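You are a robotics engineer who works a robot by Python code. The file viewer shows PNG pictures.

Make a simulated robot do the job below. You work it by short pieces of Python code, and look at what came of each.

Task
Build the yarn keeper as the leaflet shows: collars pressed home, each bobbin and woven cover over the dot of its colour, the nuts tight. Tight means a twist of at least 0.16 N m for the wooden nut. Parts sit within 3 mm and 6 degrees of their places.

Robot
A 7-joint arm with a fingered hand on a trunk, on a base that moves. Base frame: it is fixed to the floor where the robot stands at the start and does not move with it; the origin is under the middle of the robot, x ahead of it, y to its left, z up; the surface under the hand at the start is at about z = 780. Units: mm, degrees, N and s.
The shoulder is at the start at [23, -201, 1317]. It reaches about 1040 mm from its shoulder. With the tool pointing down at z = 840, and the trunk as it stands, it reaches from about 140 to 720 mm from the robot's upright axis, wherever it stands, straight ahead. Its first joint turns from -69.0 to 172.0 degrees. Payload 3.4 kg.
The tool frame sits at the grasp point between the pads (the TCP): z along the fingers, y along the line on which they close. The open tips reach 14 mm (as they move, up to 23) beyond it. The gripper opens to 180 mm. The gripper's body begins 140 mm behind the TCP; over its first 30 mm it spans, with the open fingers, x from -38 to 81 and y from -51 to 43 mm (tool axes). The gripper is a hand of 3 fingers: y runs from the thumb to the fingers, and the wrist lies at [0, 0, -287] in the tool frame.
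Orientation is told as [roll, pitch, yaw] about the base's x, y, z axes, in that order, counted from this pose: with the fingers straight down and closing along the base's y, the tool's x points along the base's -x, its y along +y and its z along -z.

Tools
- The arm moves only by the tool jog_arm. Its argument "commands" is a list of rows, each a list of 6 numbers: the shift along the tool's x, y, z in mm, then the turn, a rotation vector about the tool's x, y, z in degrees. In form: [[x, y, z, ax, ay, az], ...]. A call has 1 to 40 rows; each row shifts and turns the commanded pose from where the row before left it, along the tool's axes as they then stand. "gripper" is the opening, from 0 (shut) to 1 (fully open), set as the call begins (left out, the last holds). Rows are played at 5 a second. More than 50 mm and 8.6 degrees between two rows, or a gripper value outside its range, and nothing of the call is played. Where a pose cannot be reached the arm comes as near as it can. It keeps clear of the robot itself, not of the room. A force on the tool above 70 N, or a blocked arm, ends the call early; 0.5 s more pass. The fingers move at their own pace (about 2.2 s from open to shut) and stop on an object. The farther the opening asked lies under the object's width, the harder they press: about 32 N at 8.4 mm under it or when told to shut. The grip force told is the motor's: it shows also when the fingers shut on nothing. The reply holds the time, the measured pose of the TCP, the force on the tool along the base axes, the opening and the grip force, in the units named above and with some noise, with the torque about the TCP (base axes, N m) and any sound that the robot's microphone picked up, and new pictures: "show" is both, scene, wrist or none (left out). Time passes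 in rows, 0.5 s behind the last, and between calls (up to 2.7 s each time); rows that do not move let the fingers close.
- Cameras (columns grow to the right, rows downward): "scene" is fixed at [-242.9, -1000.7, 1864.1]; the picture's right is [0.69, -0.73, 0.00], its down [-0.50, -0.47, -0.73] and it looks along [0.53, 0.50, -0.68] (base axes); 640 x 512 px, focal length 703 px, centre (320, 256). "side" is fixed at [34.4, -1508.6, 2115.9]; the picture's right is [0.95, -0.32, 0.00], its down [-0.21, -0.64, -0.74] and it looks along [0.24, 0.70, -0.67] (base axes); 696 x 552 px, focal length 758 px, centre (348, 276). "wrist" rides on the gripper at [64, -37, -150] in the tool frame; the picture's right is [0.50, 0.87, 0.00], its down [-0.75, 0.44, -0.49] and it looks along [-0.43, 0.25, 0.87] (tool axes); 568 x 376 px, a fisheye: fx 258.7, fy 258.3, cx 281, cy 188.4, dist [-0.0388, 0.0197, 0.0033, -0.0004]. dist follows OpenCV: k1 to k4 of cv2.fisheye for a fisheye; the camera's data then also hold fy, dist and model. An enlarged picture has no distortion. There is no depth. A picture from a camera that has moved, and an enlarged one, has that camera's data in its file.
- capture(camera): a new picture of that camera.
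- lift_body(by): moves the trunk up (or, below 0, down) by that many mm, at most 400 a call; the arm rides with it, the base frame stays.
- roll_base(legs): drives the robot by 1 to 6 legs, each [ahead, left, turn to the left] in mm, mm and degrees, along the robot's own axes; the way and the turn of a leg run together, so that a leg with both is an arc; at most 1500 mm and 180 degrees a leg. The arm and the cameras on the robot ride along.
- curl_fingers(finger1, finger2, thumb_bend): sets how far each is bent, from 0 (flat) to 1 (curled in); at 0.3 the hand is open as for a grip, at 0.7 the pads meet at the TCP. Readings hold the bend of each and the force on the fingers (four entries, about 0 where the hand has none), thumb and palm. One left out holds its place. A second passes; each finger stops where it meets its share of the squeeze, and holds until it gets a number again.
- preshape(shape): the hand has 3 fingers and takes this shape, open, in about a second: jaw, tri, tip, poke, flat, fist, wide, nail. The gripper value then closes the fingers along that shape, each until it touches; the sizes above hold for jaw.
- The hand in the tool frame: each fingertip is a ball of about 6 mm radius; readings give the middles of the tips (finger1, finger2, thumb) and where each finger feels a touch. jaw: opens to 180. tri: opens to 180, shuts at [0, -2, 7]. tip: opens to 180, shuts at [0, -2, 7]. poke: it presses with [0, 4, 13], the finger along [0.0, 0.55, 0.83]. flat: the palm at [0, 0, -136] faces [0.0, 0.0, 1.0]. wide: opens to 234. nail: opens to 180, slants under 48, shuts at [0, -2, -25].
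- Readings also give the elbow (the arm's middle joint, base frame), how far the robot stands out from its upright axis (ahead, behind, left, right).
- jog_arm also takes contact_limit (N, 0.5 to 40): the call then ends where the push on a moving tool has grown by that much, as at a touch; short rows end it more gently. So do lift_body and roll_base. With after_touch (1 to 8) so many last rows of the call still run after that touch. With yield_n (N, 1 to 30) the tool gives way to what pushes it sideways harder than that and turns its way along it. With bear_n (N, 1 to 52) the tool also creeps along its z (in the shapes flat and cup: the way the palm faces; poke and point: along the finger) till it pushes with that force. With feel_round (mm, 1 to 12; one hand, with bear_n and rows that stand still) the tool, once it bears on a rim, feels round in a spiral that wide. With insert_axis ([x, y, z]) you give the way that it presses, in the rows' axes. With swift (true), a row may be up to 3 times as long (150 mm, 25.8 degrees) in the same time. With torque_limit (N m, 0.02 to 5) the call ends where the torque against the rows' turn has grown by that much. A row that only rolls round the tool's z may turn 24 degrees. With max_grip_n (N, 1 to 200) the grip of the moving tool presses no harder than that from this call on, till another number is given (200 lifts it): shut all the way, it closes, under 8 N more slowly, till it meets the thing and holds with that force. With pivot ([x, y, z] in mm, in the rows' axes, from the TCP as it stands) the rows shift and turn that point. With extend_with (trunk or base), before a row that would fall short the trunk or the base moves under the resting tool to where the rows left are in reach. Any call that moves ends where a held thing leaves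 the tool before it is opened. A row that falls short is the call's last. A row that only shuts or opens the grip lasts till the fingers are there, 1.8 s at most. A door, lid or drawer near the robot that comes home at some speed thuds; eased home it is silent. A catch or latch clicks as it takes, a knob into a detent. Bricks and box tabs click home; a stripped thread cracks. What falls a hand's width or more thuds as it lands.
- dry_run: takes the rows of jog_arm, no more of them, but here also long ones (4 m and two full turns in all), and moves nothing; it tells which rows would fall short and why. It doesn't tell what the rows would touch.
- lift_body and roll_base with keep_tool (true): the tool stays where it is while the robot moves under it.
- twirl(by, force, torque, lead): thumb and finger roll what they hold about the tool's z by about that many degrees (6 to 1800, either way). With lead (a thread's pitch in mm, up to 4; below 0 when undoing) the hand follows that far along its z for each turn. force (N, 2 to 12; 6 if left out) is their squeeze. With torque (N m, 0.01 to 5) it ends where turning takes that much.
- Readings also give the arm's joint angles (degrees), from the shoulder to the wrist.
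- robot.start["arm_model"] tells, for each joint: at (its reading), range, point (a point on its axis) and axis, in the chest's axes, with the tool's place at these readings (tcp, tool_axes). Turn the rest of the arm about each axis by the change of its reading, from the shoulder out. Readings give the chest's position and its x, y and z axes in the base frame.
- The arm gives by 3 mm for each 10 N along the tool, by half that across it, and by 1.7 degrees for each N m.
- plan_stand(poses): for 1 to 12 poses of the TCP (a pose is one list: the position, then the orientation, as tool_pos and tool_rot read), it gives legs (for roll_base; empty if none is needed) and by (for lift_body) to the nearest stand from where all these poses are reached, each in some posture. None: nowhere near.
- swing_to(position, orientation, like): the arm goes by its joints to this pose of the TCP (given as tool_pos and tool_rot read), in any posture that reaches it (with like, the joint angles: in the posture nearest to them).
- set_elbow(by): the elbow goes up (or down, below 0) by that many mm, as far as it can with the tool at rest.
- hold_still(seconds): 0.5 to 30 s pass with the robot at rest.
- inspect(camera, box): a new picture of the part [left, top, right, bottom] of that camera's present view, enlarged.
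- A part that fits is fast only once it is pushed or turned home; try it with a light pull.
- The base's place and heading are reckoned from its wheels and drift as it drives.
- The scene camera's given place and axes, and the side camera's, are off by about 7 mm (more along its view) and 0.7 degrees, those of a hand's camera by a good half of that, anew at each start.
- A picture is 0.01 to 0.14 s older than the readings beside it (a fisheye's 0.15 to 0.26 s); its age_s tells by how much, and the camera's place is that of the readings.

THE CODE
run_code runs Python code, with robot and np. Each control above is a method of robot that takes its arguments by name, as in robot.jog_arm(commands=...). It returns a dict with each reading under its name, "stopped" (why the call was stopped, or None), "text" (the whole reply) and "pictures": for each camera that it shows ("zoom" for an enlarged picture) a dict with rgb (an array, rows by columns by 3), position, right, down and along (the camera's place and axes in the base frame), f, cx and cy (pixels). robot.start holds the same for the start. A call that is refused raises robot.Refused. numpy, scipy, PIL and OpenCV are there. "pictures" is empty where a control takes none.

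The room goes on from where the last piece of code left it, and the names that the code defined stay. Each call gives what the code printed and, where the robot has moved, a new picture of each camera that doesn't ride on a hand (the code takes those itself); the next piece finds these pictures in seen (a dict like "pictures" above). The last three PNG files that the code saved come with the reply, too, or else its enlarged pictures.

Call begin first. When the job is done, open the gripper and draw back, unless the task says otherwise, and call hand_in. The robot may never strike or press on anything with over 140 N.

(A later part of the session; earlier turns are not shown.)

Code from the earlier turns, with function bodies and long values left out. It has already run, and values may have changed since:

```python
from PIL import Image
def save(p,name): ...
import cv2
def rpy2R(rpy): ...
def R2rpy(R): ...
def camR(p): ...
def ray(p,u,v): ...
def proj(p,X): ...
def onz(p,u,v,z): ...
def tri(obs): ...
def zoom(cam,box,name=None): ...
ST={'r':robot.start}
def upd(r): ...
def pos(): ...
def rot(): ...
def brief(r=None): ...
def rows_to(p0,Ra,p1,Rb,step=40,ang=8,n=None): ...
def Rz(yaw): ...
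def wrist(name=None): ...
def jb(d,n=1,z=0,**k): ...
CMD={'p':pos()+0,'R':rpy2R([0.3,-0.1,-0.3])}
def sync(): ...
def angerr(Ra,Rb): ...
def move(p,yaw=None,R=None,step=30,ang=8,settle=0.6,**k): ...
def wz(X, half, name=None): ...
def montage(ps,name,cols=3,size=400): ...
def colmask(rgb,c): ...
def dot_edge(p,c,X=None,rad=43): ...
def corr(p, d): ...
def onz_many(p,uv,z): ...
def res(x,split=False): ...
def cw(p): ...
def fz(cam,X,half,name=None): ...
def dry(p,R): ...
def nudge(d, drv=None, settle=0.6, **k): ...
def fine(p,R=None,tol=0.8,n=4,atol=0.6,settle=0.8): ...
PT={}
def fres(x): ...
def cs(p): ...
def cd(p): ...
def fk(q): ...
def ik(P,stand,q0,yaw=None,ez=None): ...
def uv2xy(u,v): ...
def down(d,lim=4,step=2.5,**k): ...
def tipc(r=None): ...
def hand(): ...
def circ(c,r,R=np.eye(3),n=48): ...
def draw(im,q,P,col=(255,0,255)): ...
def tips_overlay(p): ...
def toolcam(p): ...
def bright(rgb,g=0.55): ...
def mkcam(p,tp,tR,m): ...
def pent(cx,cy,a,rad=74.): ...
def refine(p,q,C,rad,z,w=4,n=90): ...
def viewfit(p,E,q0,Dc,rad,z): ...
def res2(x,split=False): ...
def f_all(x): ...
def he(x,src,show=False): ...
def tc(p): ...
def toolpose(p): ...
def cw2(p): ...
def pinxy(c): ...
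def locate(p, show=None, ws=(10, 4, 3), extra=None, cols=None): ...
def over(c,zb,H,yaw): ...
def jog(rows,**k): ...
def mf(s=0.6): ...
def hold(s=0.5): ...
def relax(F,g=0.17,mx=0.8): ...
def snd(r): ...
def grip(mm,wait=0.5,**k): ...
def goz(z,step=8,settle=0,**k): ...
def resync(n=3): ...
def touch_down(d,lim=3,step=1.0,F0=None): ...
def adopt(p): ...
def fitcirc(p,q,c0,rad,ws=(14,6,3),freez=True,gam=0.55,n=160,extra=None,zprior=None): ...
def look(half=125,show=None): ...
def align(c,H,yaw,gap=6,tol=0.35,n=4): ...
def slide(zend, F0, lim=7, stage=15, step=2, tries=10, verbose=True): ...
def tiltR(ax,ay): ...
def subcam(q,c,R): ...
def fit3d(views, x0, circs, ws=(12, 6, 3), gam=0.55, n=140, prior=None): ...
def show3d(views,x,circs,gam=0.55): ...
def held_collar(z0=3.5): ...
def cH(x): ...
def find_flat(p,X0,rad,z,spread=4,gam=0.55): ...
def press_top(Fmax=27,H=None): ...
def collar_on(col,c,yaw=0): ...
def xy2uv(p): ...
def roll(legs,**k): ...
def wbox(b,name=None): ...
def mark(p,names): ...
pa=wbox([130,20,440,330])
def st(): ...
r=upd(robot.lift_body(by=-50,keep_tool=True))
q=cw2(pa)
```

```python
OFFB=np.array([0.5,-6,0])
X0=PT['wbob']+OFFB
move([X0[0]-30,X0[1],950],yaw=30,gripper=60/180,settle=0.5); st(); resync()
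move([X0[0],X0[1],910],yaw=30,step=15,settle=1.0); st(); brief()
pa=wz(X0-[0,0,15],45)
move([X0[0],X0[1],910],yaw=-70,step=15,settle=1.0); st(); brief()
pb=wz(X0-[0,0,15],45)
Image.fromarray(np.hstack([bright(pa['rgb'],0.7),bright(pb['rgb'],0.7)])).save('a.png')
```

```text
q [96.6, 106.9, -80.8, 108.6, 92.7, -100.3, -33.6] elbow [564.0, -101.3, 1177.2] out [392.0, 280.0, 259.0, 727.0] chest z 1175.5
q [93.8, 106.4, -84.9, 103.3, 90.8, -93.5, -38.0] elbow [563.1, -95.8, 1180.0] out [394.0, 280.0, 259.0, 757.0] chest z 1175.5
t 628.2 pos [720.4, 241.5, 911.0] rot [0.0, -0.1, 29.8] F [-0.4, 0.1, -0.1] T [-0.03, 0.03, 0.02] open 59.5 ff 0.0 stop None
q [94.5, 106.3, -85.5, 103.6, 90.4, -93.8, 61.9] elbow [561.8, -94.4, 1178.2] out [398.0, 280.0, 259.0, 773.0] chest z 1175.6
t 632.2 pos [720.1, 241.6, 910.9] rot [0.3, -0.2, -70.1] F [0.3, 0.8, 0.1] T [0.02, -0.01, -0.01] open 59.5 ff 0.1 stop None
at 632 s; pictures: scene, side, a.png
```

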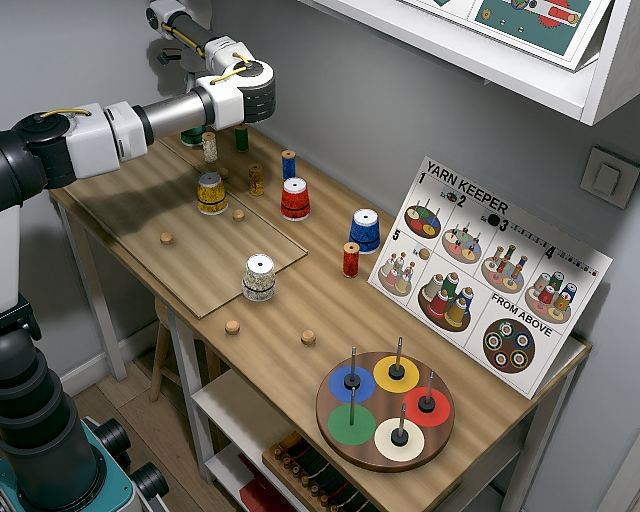

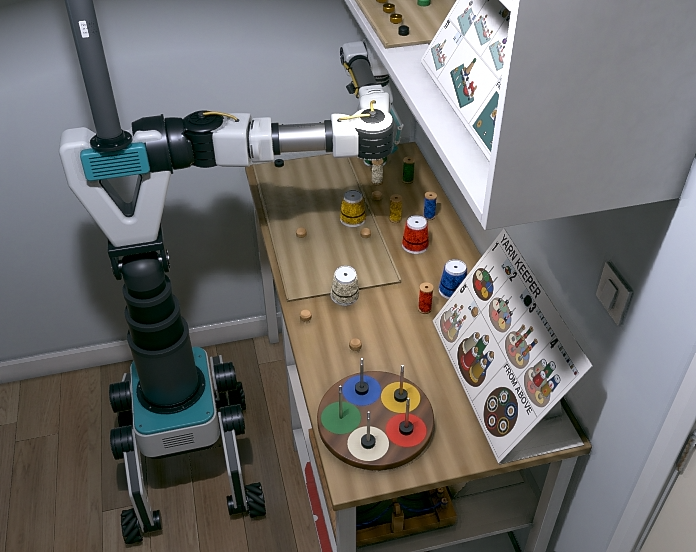

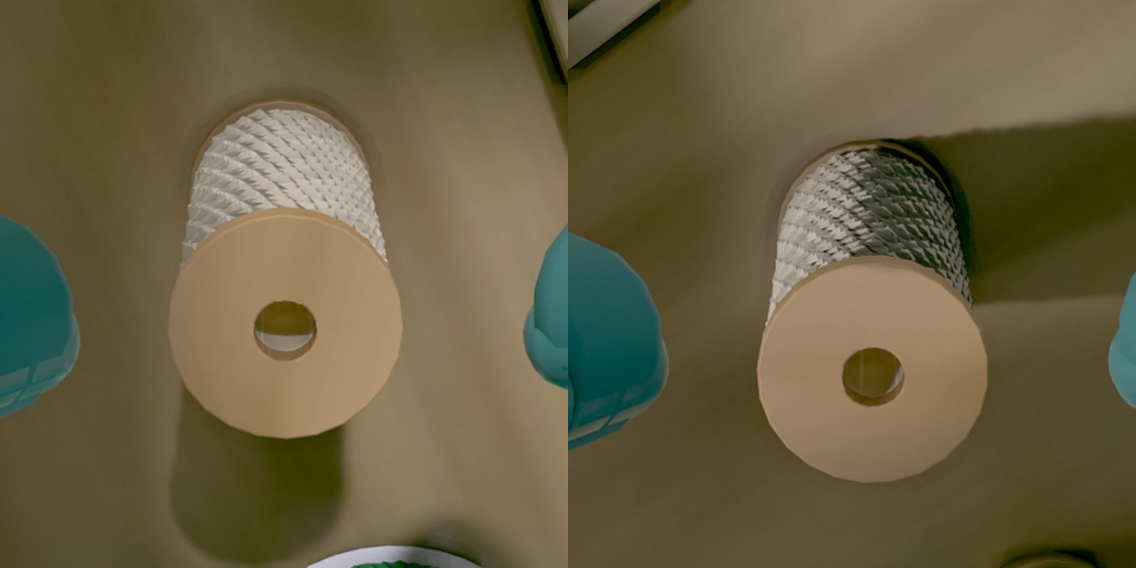

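```python
qa,qb=cw2(pa),cw2(pb)
X,e=tri([(qa,285.5,330.5),(qb,873.5-568,376.5)]); print(X,e)
for z in (X[2],854,855):
    print(z,'dia',np.linalg.norm(onz(qa,168.5,328,z)-onz(qa,402.5,328,z)),np.linalg.norm(onz(qb,757.5-568,372,z)-onz(qb,987.5-568,372,z)),'hole',np.linalg.norm(onz(qa,254,330,z)-onz(qa,317,330,z)))
for zb in (778,780,782): print(zb,np.linalg.norm(onz(qa,280,100,zb)[:2]-X[:2]))
```

```text
[721.27 239.66 855.61] [0.42, 0.42]
855.6076241611393 dia 33.56084112945993 33.44200926033963 hole 9.041764987553966
854 dia 33.81920405523852 33.70019935628572 hole 9.11137161175553
855 dia 33.65849303084361 33.5395958382575 hole 9.068073790110287
778 16.05842030486353
780 16.483080068194756
782 16.907770747355514
at 632 s; pictures: none, as the robot has not moved
```

```python
RB=16.8; HB=75.
def hover_find(X0,yaw,rad,dz=55,op=60,half=45,gam=0.7,spread=4):
    move([X0[0],X0[1],X0[2]+dz],yaw=yaw,gripper=op/180,step=20,settle=1.0)
    p=wz(np.array(X0)-[0,0,10],half); adopt(p)
    X,im=find_flat(p,X0,rad,X0[2],spread=spread,gam=gam); return X,im,p
def grab_bobbin(X,yaw,depth=12,F=10,R=None):
    R=Rz(yaw) if R is None else R
    move([X[0],X[1],X[2]+22],R=R,step=10,gripper=54/180,settle=0.5)
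    r=down(22+depth-7,lim=4,step=3)
    if r['stopped']:
        print('stopped on the way down',CMD['p'],mf()); 
        if CMD['p'][2]-(X[2]-depth+7)>1: down(CMD['p'][2]-(X[2]-depth+7),lim=4,step=2)
    hold(0.5); p=wz(X,55); q=tc(p); c,inl=fitcirc(p,q,[0,0,7-depth],RB,gam=0.7,freez=False); print('before closing',c,inl)
    im=bright(p['rgb'],0.7); draw(im,q,circ(c,RB))
    if inl<50 or np.hypot(c[0],c[1])>4: print('NOT closing'); return False,im
    grip(0,1.0,max_grip_n=F); hand()
    return 26<ST['r']['opening']<38,im
adopt(pb); X,im=find_flat(pb,X,RB,855.,spread=2,gam=0.7)
ok,im=grab_bobbin(X,-70); Image.fromarray(im).save('a.png'); print(ok)
if ok:
    goz(CMD['p'][2]+12,4); goz(955,15,0.8); st()
    p=wz(pos()+[0,0,-25],55,'b.png'); hand()
```

```text
found [721.8  239.36 855.  ] 86
before closing [ 0.19  0.25 -5.  ] 119
tips [[18.0, 10.2, 7.1], [-16.8, 10.2, 6.8], [-0.4, -20.0, 7.1]] centre [0.6 0.1] 20.12089164747535 [7.1 6.8 7.1] forces [8.1, 8.3, 0.0] [0.0, 9.0, 0.0] touch [[14.8, 7.3, 7.2], [-14.2, 6.5, 7.5], [0.3, -15.7, 6.7]] open 29.3 ff 9.6
True
q [94.9, 105.7, -79.1, 102.3, 92.1, -100.3, 61.3] elbow [562.8, -90.7, 1178.7] out [389.0, 280.0, 259.0, 768.0] chest z 1178.2
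tips [[18.0, 10.2, 7.1], [-16.8, 10.2, 6.8], [-0.4, -20.0, 7.1]] centre [0.6 0.1] 20.12089164747535 [7.1 6.8 7.1] forces [8.4, 8.6, 0.0] [0.0, 10.7, 0.1] touch [[14.4, 7.9, 6.2], [-13.6, 7.2, 7.4], [-0.4, -16.0, 7.6]] open 29.2 ff 9.8
at 643 s; pictures: scene, side, a.png, b.png
```

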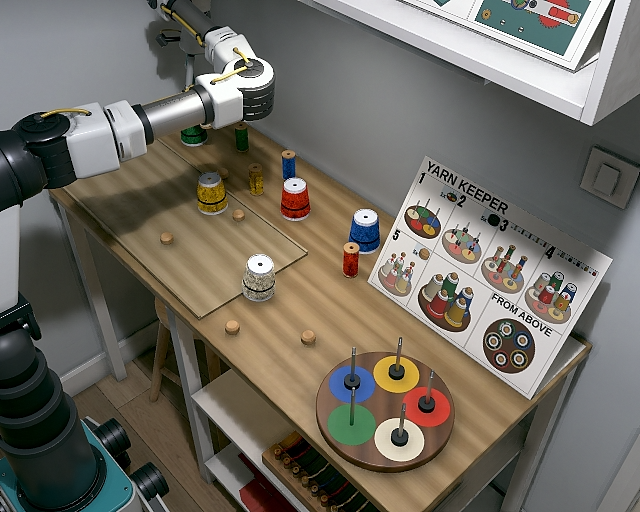

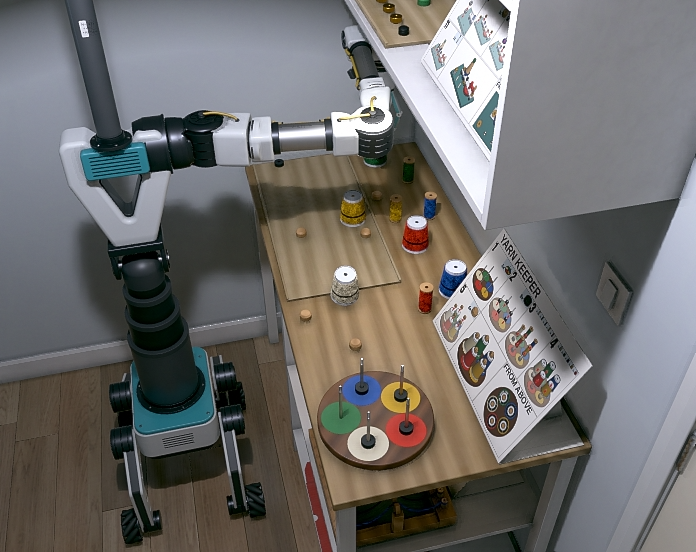

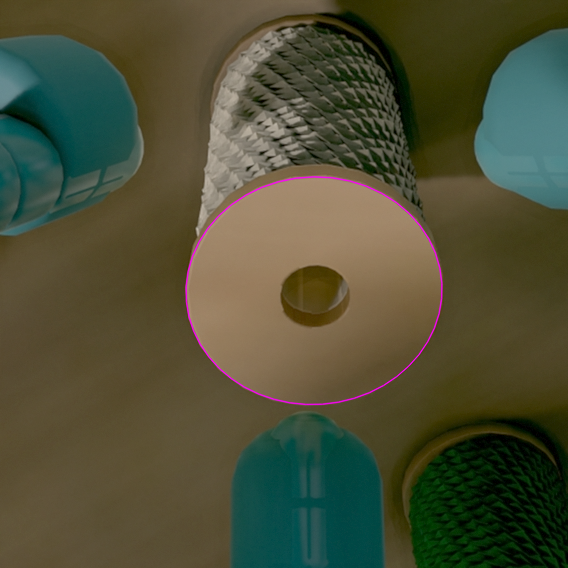

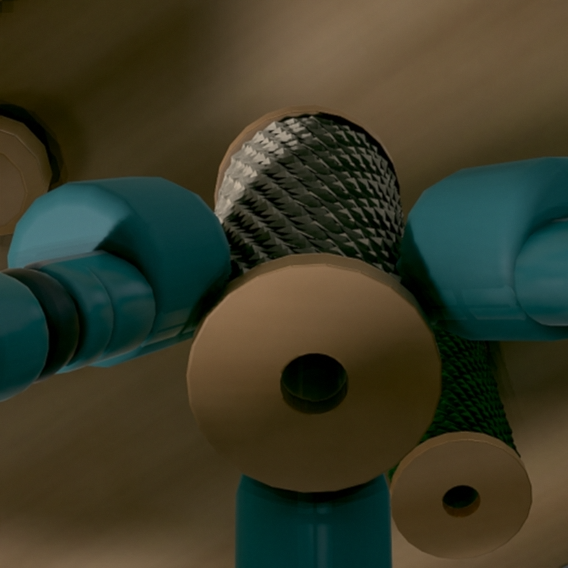

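```python
def place(xy,zc,yaw=None,op=54,up=40,R=None,zsafe=None):
    # zc: the TCP height at which contact is expected
    if R is None: R=CMD['R'] if yaw is None else Rz(yaw)
    move([xy[0],xy[1],CMD['p'][2]],R=R,step=25,settle=0.5); resync()
    move([xy[0],xy[1],zc+10],R=R,step=12,settle=0.5)
    t=touch_down(18,lim=3); print('placed',t,CMD['p'],'expected',zc,mf())
    if not t: print('no contact; still holding'); return False
    nudge([0,0,0.5],settle=0); grip(op); goz(CMD['p'][2]+up,8)
    return True
ok=place([555,265],858,yaw=-20); st(); PT['wbob']=np.array([555,265,863.])
goz(920,15)
X0=PT['n5']+OFFB; X0[2]=797
move([X0[0],X0[1],920],yaw=-35,gripper=56/180,settle=0); move([X0[0],X0[1],880],yaw=-35,step=15,settle=1.0); st()
pa=wz(X0,36)
move([X0[0],X0[1],880],yaw=-125,settle=1.0); pb=wz(X0,36)
Image.fromarray(np.hstack([bright(pa['rgb'],0.7),bright(pb['rgb'],0.7)])).save('a.png')
```

```text
placed True [555.  265.  857.8] expected 858 [ 0.7  -0.09  3.  ]
q [90.3, 107.5, -85.5, 130.3, 90.8, -89.3, 37.6] elbow [559.8, -107.1, 1190.8] out [387.0, 280.0, 259.0, 653.0] chest z 1181.9
q [91.4, 118.8, -89.7, 115.4, 90.3, -86.6, 26.2] elbow [526.2, -173.6, 1188.1] out [309.0, 280.0, 259.0, 757.0] chest z 1180.9
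at 667 s; pictures: scene, side, a.png
```

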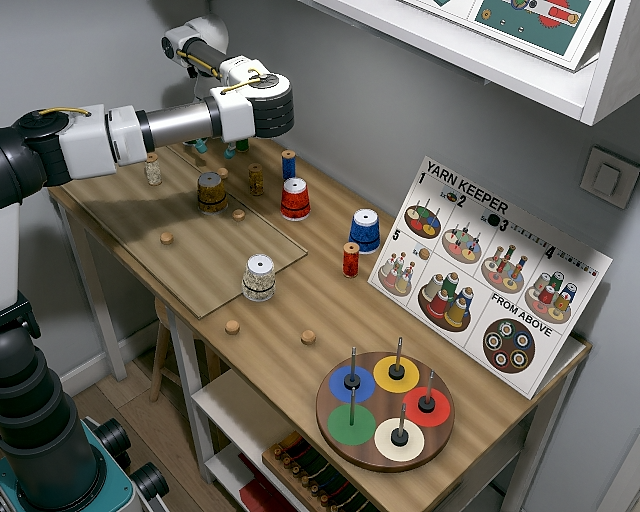

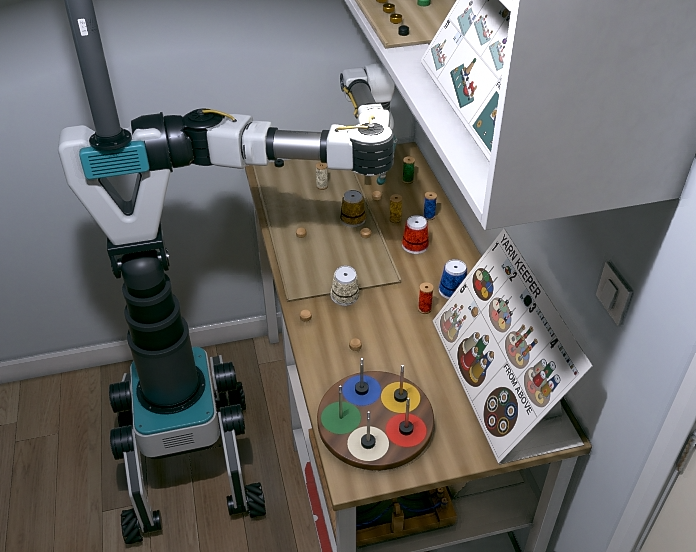

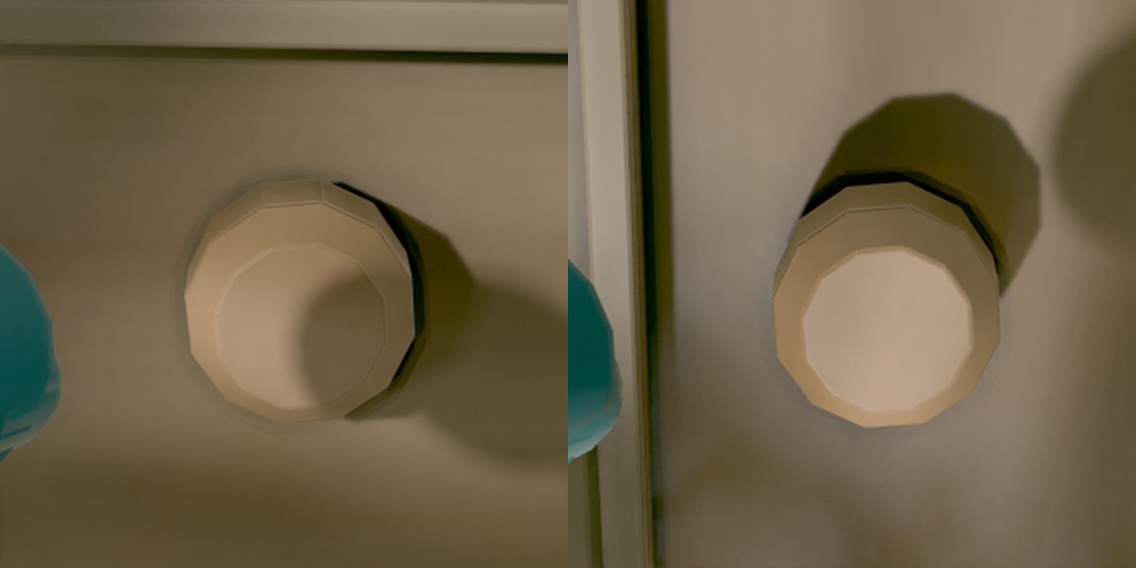

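```python
qa,qb=cw2(pa),cw2(pb)
X,e=tri([(qa,301.5,328),(qb,888-568,330)]); print('top',X,e)
X2,e=tri([(qa,300,312),(qb,886.5-568,317.5)]); print('shoulder',X2,e)
print('top dia',np.linalg.norm(onz(qb,803-568,330,X[2])-onz(qb,973-568,330,X[2])))
print('outer across corners',np.linalg.norm(onz(qb,772.5-568,301,X2[2])-onz(qb,1000-568,336,X2[2])))
for zb in (778,780,782): print(zb,np.linalg.norm(onz(qa,290,180,zb)[:2]-X[:2]))
a=fz('scene',PT['n1']-[0,0,6],12); Image.fromarray(bright(a['rgb'],0.7)).save('a.png')
```

```text
top [689.92 162.39 800.15] [0.17, 0.17]
shoulder [689.74 162.26 794.59] [0.27, 0.27]
top dia 21.359473568986456
outer across corners 29.59364852701946
778 13.050640611195256
780 13.571329614749244
782 14.092034937745963
at 667 s; pictures: a.png
```

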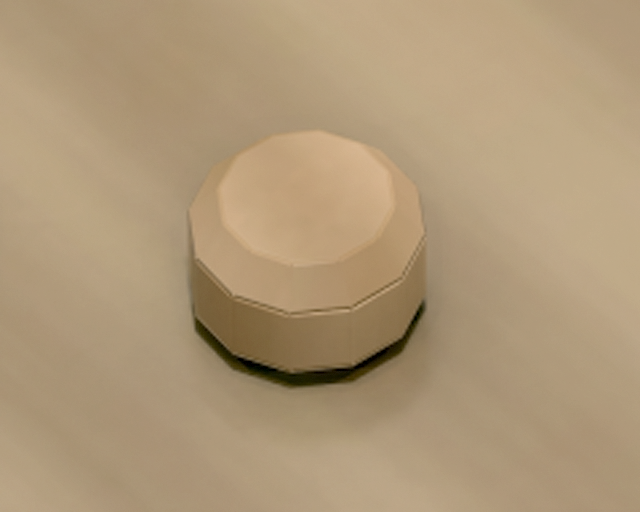

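```python
adopt(pb); Xn=np.array([689.8,162.3,800.])
def grab_low(X,yaw,ztop,F=10,op=46,back=1.8,rad=10.5):
    move([X[0],X[1],ztop+35],yaw=yaw,step=15,gripper=op/180,settle=0.5); goz(ztop+6,5,0.5)
    t=touch_down(20); print('touch',t,CMD['p']); hand(); nudge([0,0,back])
    p=wz(pos()+[0,0,-2],45); q=tc(p); c,inl=fitcirc(p,q,[0,0,CMD['p'][2]-ztop],rad,freez=False,gam=0.7); print('before closing',c,inl)
    im=bright(p['rgb'],0.7); draw(im,q,circ(c,rad)); return c,inl,im
move([Xn[0],Xn[1],880],yaw=-35,settle=0.5)
c,inl,im=grab_low(Xn,-35,800); Image.fromarray(im).save('a.png'); st()
if inl>40 and np.hypot(*c[:2])<3.5 and CMD['p'][2]<799:
    grip(0,1.0,max_grip_n=10); hand()
    if 20<ST['r']['opening']<32:
        goz(815,4); goz(915,15,0.5); p=wz(pos(),40,'b.png')
```

```text
touch True [689.8 162.3 794.2]
tips [[24.7, 15.6, 7.0], [-25.2, 14.4, 6.9], [0.3, -28.2, 7.4]] centre [0.1  0.61] 28.810683189017528 [7.  6.9 7.4] forces [0.8, 1.9, 0.0] [0.1, 0.0, 0.0] touch [[25.9, 13.9, 13.9], [-24.7, 15.1, 15.4], None] open 47.5 ff 0.2
before closing [ 0.49  0.05 -4.  ] 29
q [89.3, 116.1, -102.6, 113.0, 84.7, -73.3, 27.0] elbow [536.9, -160.8, 1194.2] out [306.0, 280.0, 259.0, 758.0] chest z 1187.6
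at 682 s; pictures: scene, side, a.png
```

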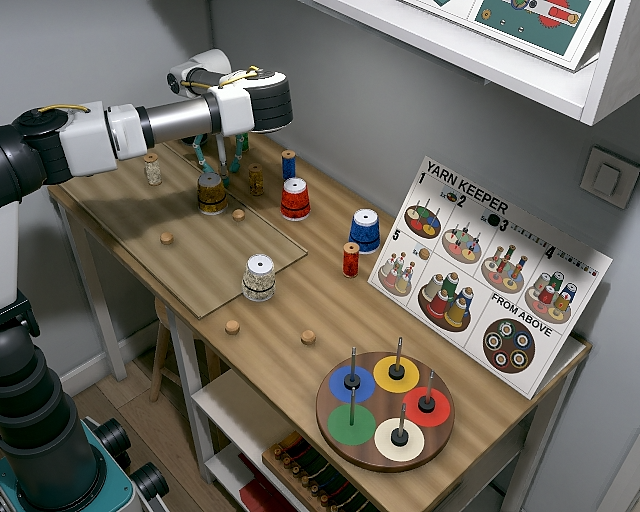

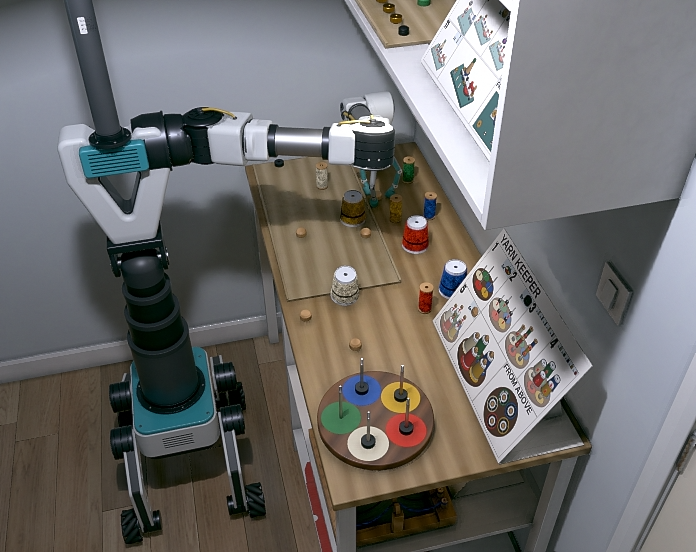

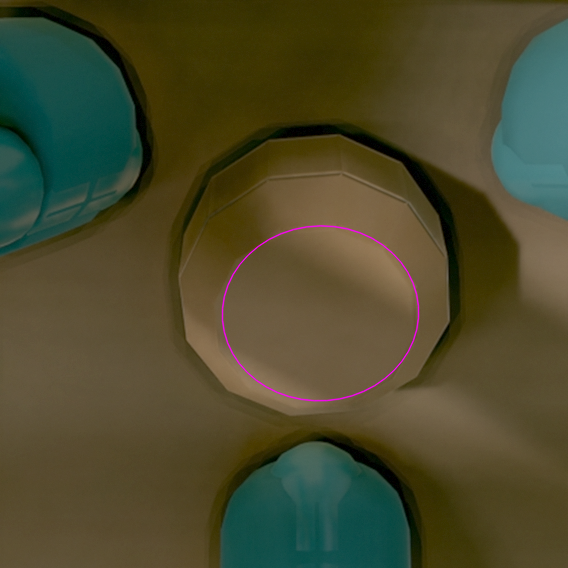

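```python
grip(0,1.0,max_grip_n=10); hand()
assert 20<ST['r']['opening']<32
goz(815,4); goz(915,15,0.5); p=wz(pos(),40); Image.fromarray(bright(p['rgb'],0.7)).save('a.png')
ok=place([420,325],804,yaw=-20,op=46,up=30); st(); PT['n5']=np.array([420,325,808.])
goz(925,15)
X0=PT['gbob']+OFFB; X0[2]=855
move([X0[0]-50,X0[1],925],yaw=0,gripper=54/180,settle=0.5); resync(); st()
print(xy2uv(X0),xy2uv(ST['r']['robot x, y, heading']))
```

```text
tips [[17.4, 8.5, 6.9], [-15.8, 10.3, 7.0], [-0.1, -15.8, 7.4]] centre [0.41 2.28] 18.08855004228344 [6.9 7.  7.4] forces [7.1, 8.1, 0.0] [0.0, 7.4, 0.0] touch [[12.8, 8.0, 6.9], [-13.1, 8.5, 7.1], [-0.3, -11.9, 6.9]] open 25.3 ff 8.9
placed True [420.  325.  801.9] expected 804 [-0.4  -0.3   1.34]
q [78.9, 91.8, -86.6, 139.0, 80.5, -81.7, 62.5] elbow [578.3, -2.1, 1178.1] out [432.0, 280.0, 259.0, 666.0] chest z 1183.7
q [83.1, 106.8, -75.9, 96.0, 93.3, -92.5, -15.6] elbow [562.0, -98.7, 1199.8] out [351.0, 280.0, 259.0, 814.0] chest z 1177.9
[786.31 294.43] [-9.37 -9.22]
at 710 s; pictures: scene, side, a.png
```

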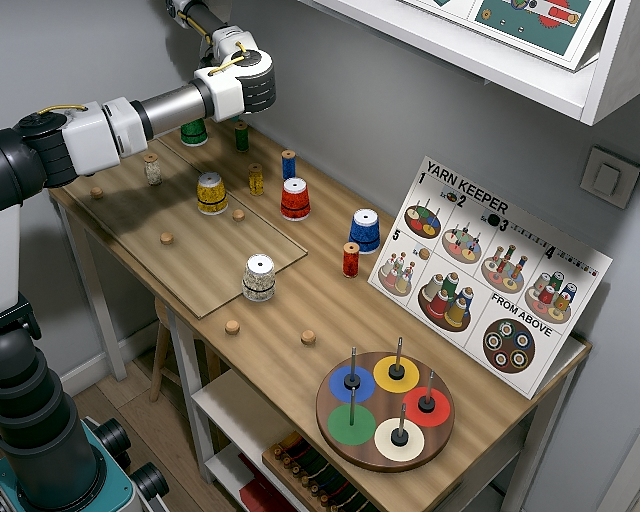

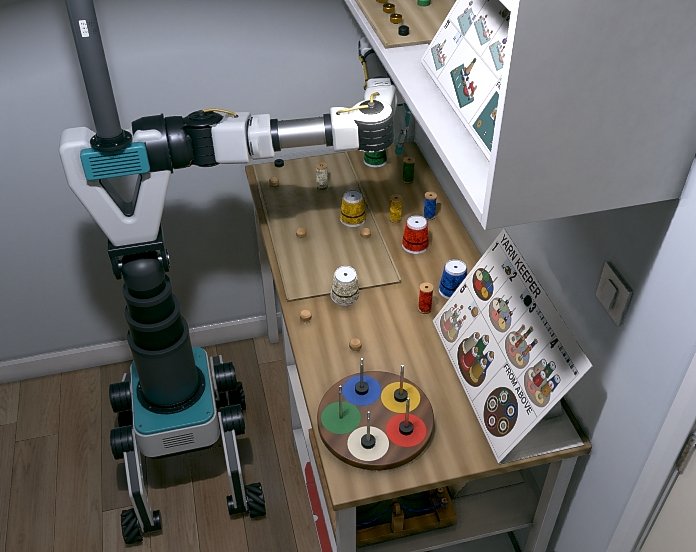

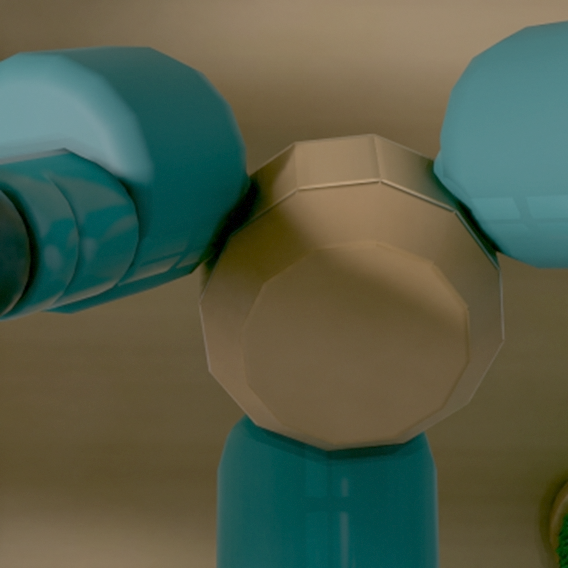

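```python
Rw=tiltR(0.3,-3)@Rz(25)   # the wrist leans to -x
print(-Rw[:,2])
move([X0[0]-50,X0[1],910],R=Rw,step=15,settle=0)
r=move([X0[0],X0[1],905],R=Rw,step=5,settle=1.0,contact_limit=6); st(); brief()
print('reaches to u',ST['r']['stands out'][3]-9.4)
p=wz(X0-[0,0,10],45); adopt(p); X,im=find_flat(p,X0,RB,855.,gam=0.7)
ok,im2=grab_bobbin(X,25,R=Rw); st(); Image.fromarray(np.hstack([im,im2])).save('a.png'); print(ok)
if ok:
    goz(CMD['p'][2]+12,4); move(CMD['p']+[-20,0,30],step=10,settle=0); goz(965,15,0.8)
    ok=place([510,215],858,R=Rw); st(); PT['gbob']=np.array([510,215,863.]); goz(925,15)
```

```text
[-0.05 -0.01  1.  ]
q [80.1, 104.3, -76.8, 88.4, 90.4, -87.2, -45.8] elbow [566.3, -80.1, 1200.1] out [376.0, 280.0, 259.0, 839.0] chest z 1177.9
t 715.3 pos [809.5, 219.7, 907.3] rot [-1.1, -3.2, 25.0] F [0.1, -0.3, -0.5] T [-0.01, -0.01, 0.0] open 52.4 ff 0.0 stop None
reaches to u 829.6
found [811.67 214.56 855.  ] 86
before closing [ 1.58 -1.23 -5.  ] 67
tips [[20.6, 12.4, 7.2], [-15.8, 9.8, 5.3], [0.4, -16.2, 7.0]] centre [2.95 3.43] 19.79882857538947 [7.2 5.3 7. ] forces [8.4, 5.9, 0.0] [0.0, 8.3, 0.1] touch [[17.4, 10.2, 7.1], [-12.4, 9.4, 6.0], [0.9, -13.8, 6.9]] open 25.7 ff 6.8
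q [78.0, 104.2, -83.0, 88.2, 91.2, -78.9, -45.9] elbow [566.0, -76.6, 1195.4] out [367.0, 280.0, 259.0, 837.0] chest z 1175.7
False
at 722 s; pictures: scene, side, a.png
```

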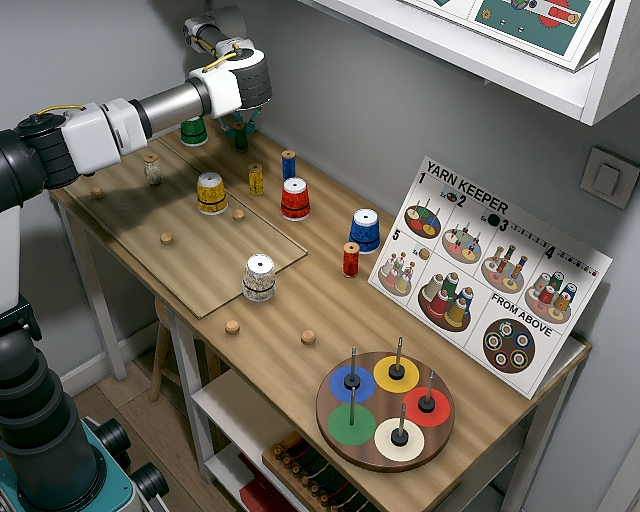

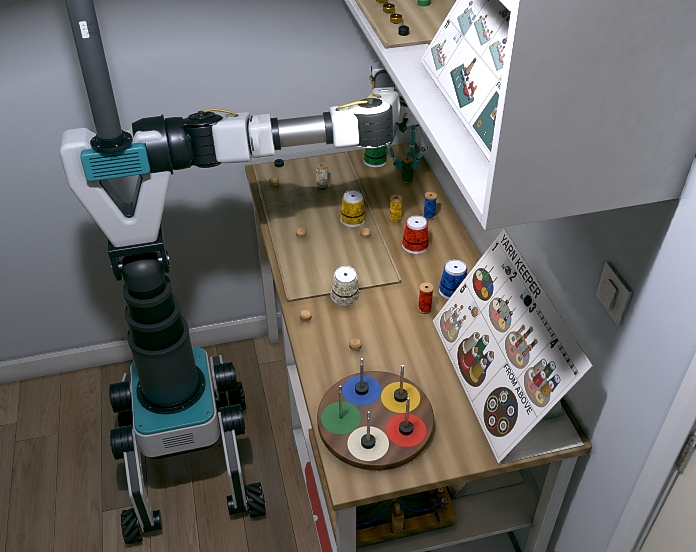

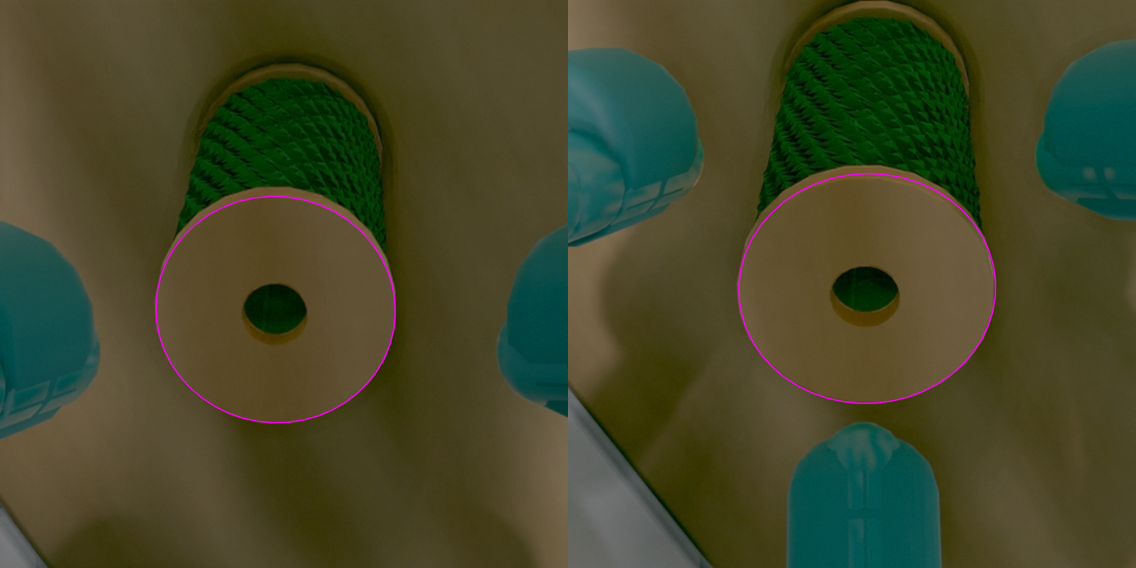

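```python
def held_bobbin(z0=-5):
    p=wz(pos()+[0,0,-12],52); q=tc(p); c0=tipc()[0]; V=[(p,q)]; best=None
    cc=[(RB,0),(RB,HB,0.55)]
    for ax in (-2.5,0,2.5):
        for ay in (-2.5,0,2.5):
            x0=[c0[0],c0[1],z0,ax,ay]
            x,inl=fit3d(V,x0,cc,ws=(12,6,3),gam=0.7,prior=[0.02,0.02,0.1,0.01,0.01])
            if best is None or inl>best[1]: best=(x,inl)
    x,inl=best; H=x[:3]+tiltR(*x[3:5])@[0,0,HB]
    print('bobbin in hand',x,inl,'tips',c0,'bottom',H,'axis in world',rot()@tiltR(*x[3:5])@[0,0,-1])
    return x,H,show3d(V,x,[(RB,0),(RB,HB),(4.5,0)],0.7)
hold(0.5); hand()
goz(CMD['p'][2]+12,4); move(CMD['p']+[-20,0,30],step=10,settle=0); goz(965,15,0); move([700,230,965],settle=0.8); hand()
x,H,im=held_bobbin(); Image.fromarray(im).save('a.png')
```

```text
tips [[20.6, 12.4, 7.2], [-15.8, 9.8, 5.3], [0.4, -16.2, 7.0]] centre [2.95 3.43] 19.79882857538947 [7.2 5.3 7. ] forces [8.3, 6.0, 0.0] [0.0, 8.2, 0.0] touch [[16.5, 9.5, 7.2], [-11.4, 9.2, 5.4], [1.5, -11.9, 6.4]] open 25.7 ff 6.6
tips [[20.1, 11.7, 7.7], [-16.4, 10.0, 6.9], [0.4, -16.2, 7.0]] centre [2.2  3.44] 19.719297862706647 [7.7 6.9 7. ] forces [9.4, 6.3, 0.1] [0.1, 7.7, 0.0] touch [[16.0, 9.8, 6.9], [-12.6, 8.3, 6.4], [1.2, -13.1, 6.5]] open 26.0 ff 8.6
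bobbin in hand [ 3.57  2.34 -9.25 -0.24 -1.35] 133 tips [2.2  3.44] bottom [ 1.81  2.65 65.73] axis in world [-0.07 -0.02  1.  ]
at 728 s; pictures: scene, side, a.png
```

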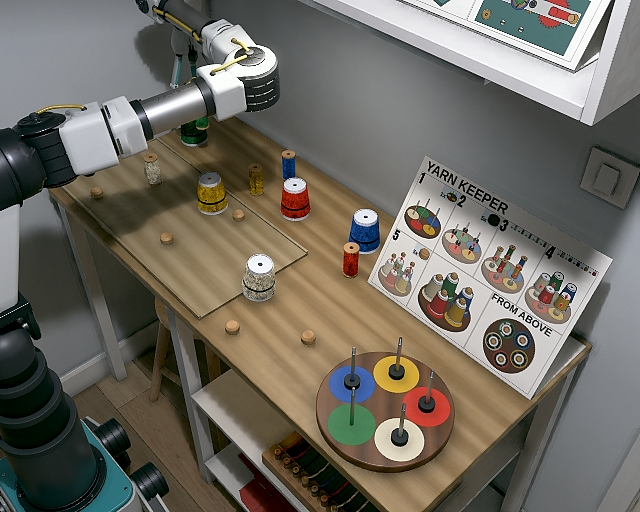

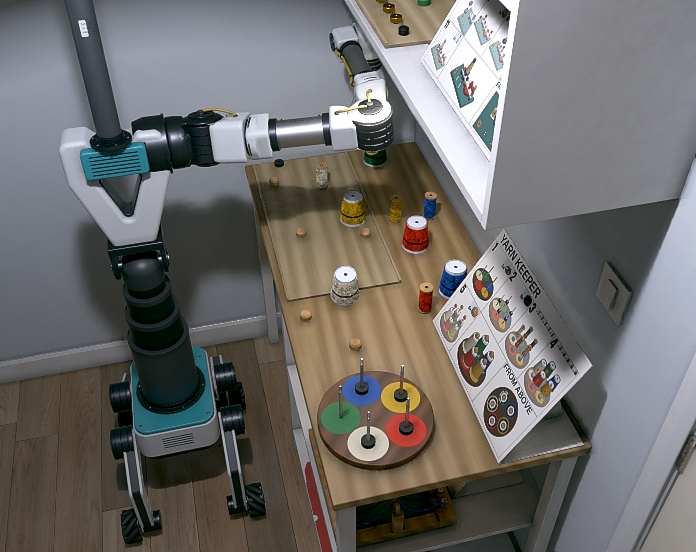

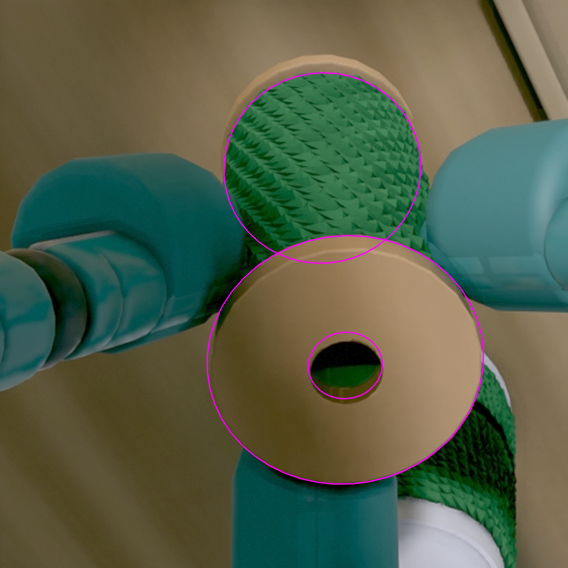

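```python
ok=place([505,210],857,R=tiltR(0,-1.5)@Rz(25)); st(); PT['gbob']=np.array([505,210,863.]); goz(925,15)
X0=PT['bbob']+[0,-10,0]; X0[2]=855
print(dry([X0[0],X0[1],850],Rw))
move([X0[0]-50,X0[1],925],R=Rw,gripper=54/180,settle=0.5); resync(); st()
r=move([X0[0]-3,X0[1],905],R=Rw,step=5,settle=1.0,contact_limit=6); st(); brief()
print('reaches to u',ST['r']['stands out'][3]-9.4)
p=wz(X0-[0,0,10],45); adopt(p); X,im=find_flat(p,X0,RB,855.,gam=0.7); Image.fromarray(im).save('a.png')
```

```text
placed True [505.  210.  856.8] expected 857 [0.5  0.18 1.44]
q [80.6, 115.7, -80.2, 144.1, 89.5, -84.5, -1.2] elbow [536.6, -153.0, 1225.0] out [339.0, 280.0, 259.0, 642.0] chest z 1186.6
every row is in reach
fingertips at the last pose, as now bent (base frame): [[767.0, 36.0, 842.0], [820.0, 60.0, 845.0], [815.0, 3.0, 843.0]]
q [83.9, 131.5, -82.9, 109.8, 93.4, -85.3, -51.6] elbow [475.8, -238.4, 1231.3] out [288.0, 280.0, 259.0, 797.0] chest z 1186.9
q [84.5, 126.6, -86.0, 99.8, 92.4, -82.8, -56.9] elbow [502.4, -217.4, 1222.8] out [288.0, 280.0, 259.0, 843.0] chest z 1185.6
t 751.4 pos [797.2, 34.0, 904.3] rot [-0.9, -3.0, 25.0] F [-0.6, 0.3, 0.1] T [0.02, -0.01, 0.0] open 52.5 ff 0.0 stop None
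reaches to u 833.6
found [799.93  31.57 855.  ] 73
at 751 s; pictures: scene, side, a.png
```

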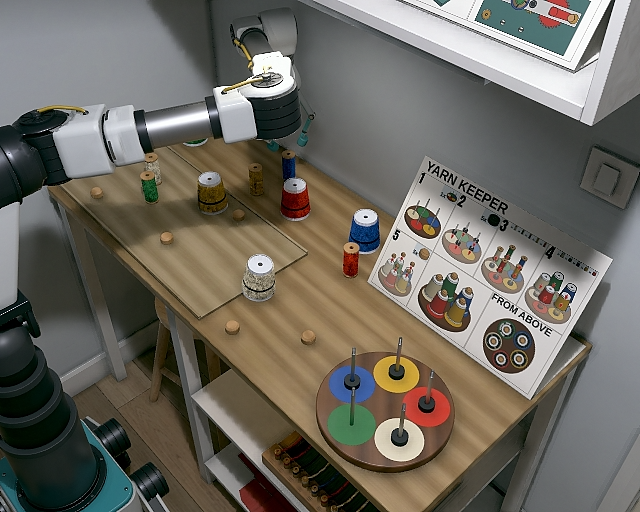

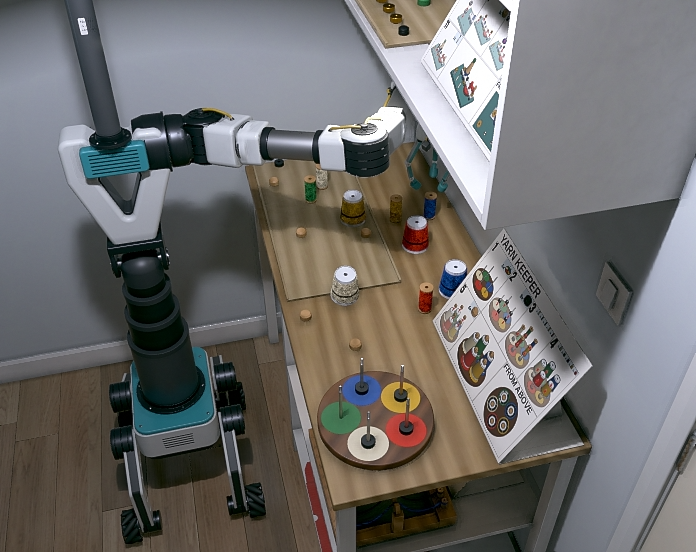

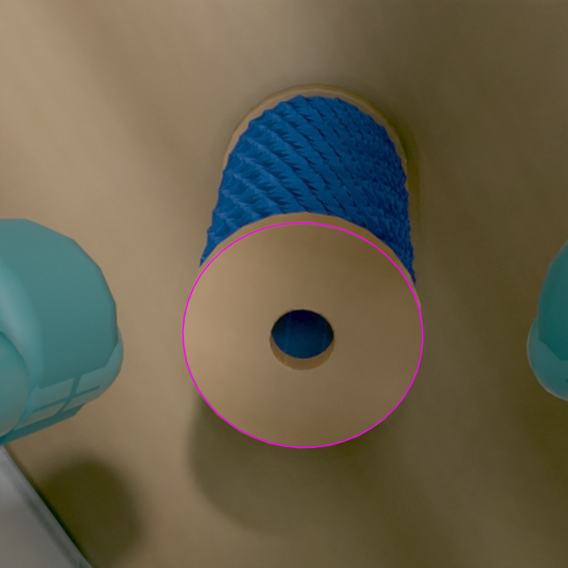

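```python
ok,im2=grab_bobbin(X,25,R=Rw); st(); Image.fromarray(im2).save('a.png'); print(ok)
if ST['r']['opening']>22 and min(ST['r']['finger forces'][0],ST['r']['finger forces'][1],ST['r']['finger forces'][4])>2:
    goz(CMD['p'][2]+12,4); move(CMD['p']+[-15,0,30],step=10,settle=0); goz(970,15,0); move([680,150,970],settle=0.5); hand()
    ok=place([585,180],858,R=tiltR(0,-1.5)@Rz(25)); st(); PT['bbob']=np.array([585,180,863.]); goz(935,15)
    X0=PT['gcov']+[3,-6,0]; X0[2]=860
    print(xy2uv(X0))
    move([X0[0]-40,X0[1]-50,935],yaw=-5,gripper=70/180,settle=0.8); resync(); st()
    pa=wz(X0-[0,0,20],60); Image.fromarray(bright(pa['rgb'],0.7)).save('b.png')
```

```text
before closing [-0.75  0.31 -5.  ] 106
tips [[15.4, 8.8, 7.3], [-19.0, 10.2, 7.6], [0.6, -20.0, 7.6]] centre [-2.2  -0.36] 19.841009700678523 [7.3 7.6 7.6] forces [5.4, 6.2, 0.1] [0.0, 5.7, 0.2] touch [[11.8, 7.5, 6.2], [-15.8, 7.9, 7.1], [-0.6, -16.6, 6.8]] open 29.8 ff 6.9
q [84.9, 125.7, -93.9, 99.0, 91.0, -75.3, -57.0] elbow [503.7, -209.5, 1214.4] out [288.0, 280.0, 259.0, 843.0] chest z 1185.6
True
tips [[16.2, 8.7, 6.7], [-18.7, 10.7, 5.3], [0.6, -20.0, 7.6]] centre [-1.81 -0.1 ] 20.046127992996606 [6.7 5.3 7.6] forces [5.8, 6.8, 0.0] [0.1, 5.7, 0.0] touch [[12.1, 8.9, 6.6], [-15.4, 9.9, 6.1], [-0.7, -15.7, 5.8]] open 30.0 ff 6.8
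placed True [585.  180.  857.7] expected 858 [-0.08  0.15  1.66]
q [80.0, 121.2, -80.5, 134.3, 91.1, -82.9, -16.6] elbow [521.4, -182.3, 1230.5] out [317.0, 280.0, 259.0, 621.0] chest z 1183.6
[719.77 423.11]
q [79.2, 97.7, -70.3, 97.2, 92.0, -94.1, -0.6] elbow [573.9, -38.8, 1200.1] out [429.0, 280.0, 259.0, 768.0] chest z 1185.0
at 783 s; pictures: scene, side, a.png, b.png
```

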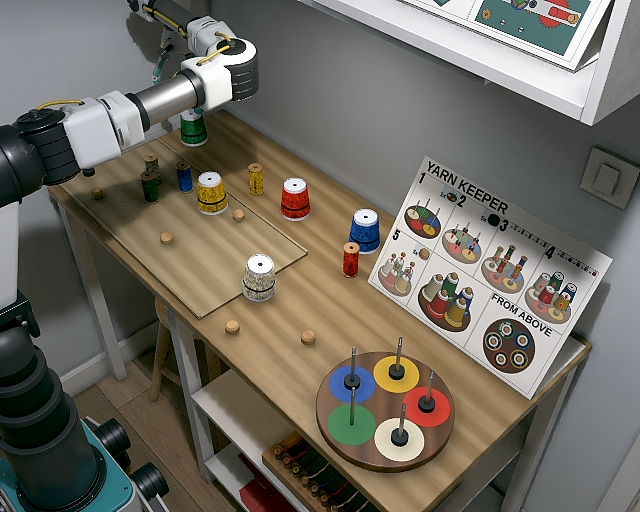

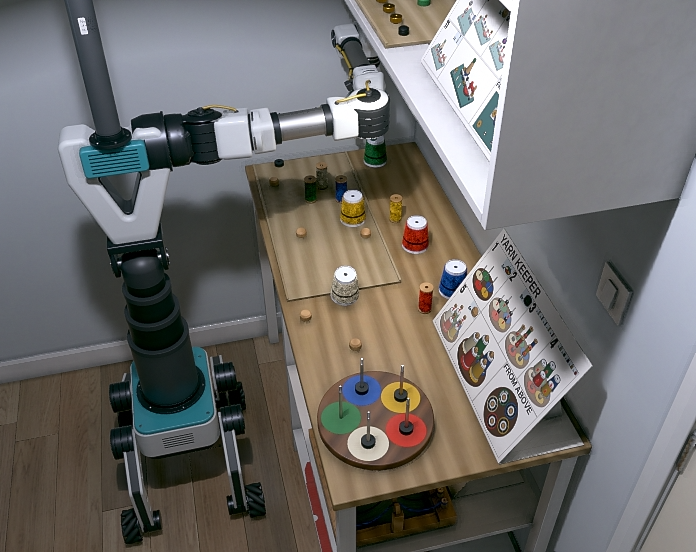

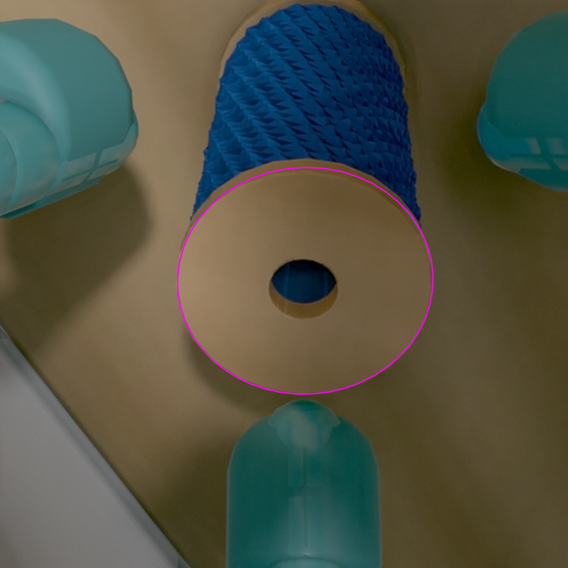

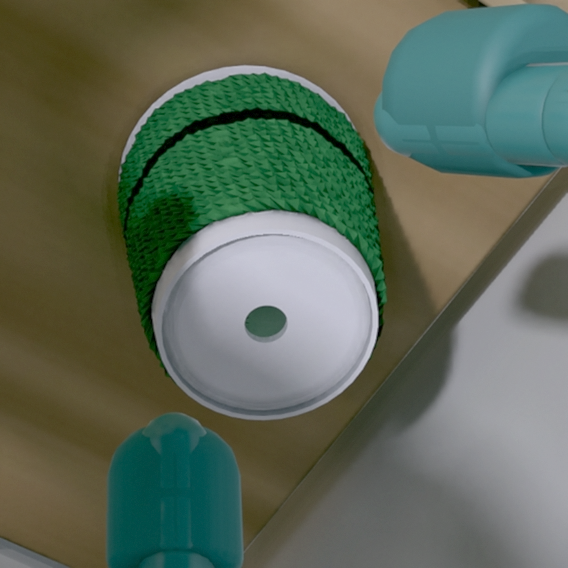

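```python
Xg=onz(cw2(pa),266,324,858); print(Xg)
r=move([Xg[0],Xg[1],905],yaw=-5,step=6,settle=1.0,contact_limit=6); st(); brief(); print('reaches to v',ST['r']['stands out'][0]-9.2)
pb=wz(Xg-[0,0,20],60); Image.fromarray(cv2.resize(bright(pb['rgb'],0.7),None,fx=1.5,fy=1.5)).save('a.png')
```

```text
[757.57 348.4  858.  ]
q [77.7, 88.2, -70.0, 81.9, 88.6, -92.9, -7.0] elbow [579.5, 20.9, 1182.5] out [479.0, 280.0, 259.0, 804.0] chest z 1184.1
t 787.2 pos [757.5, 351.2, 906.7] rot [-0.1, 0.0, -5.0] F [0.1, -0.9, 0.2] T [-0.03, -0.01, -0.01] open 69.7 ff 0.2 stop None
reaches to v 469.8
at 787 s; pictures: scene, side, a.png
```

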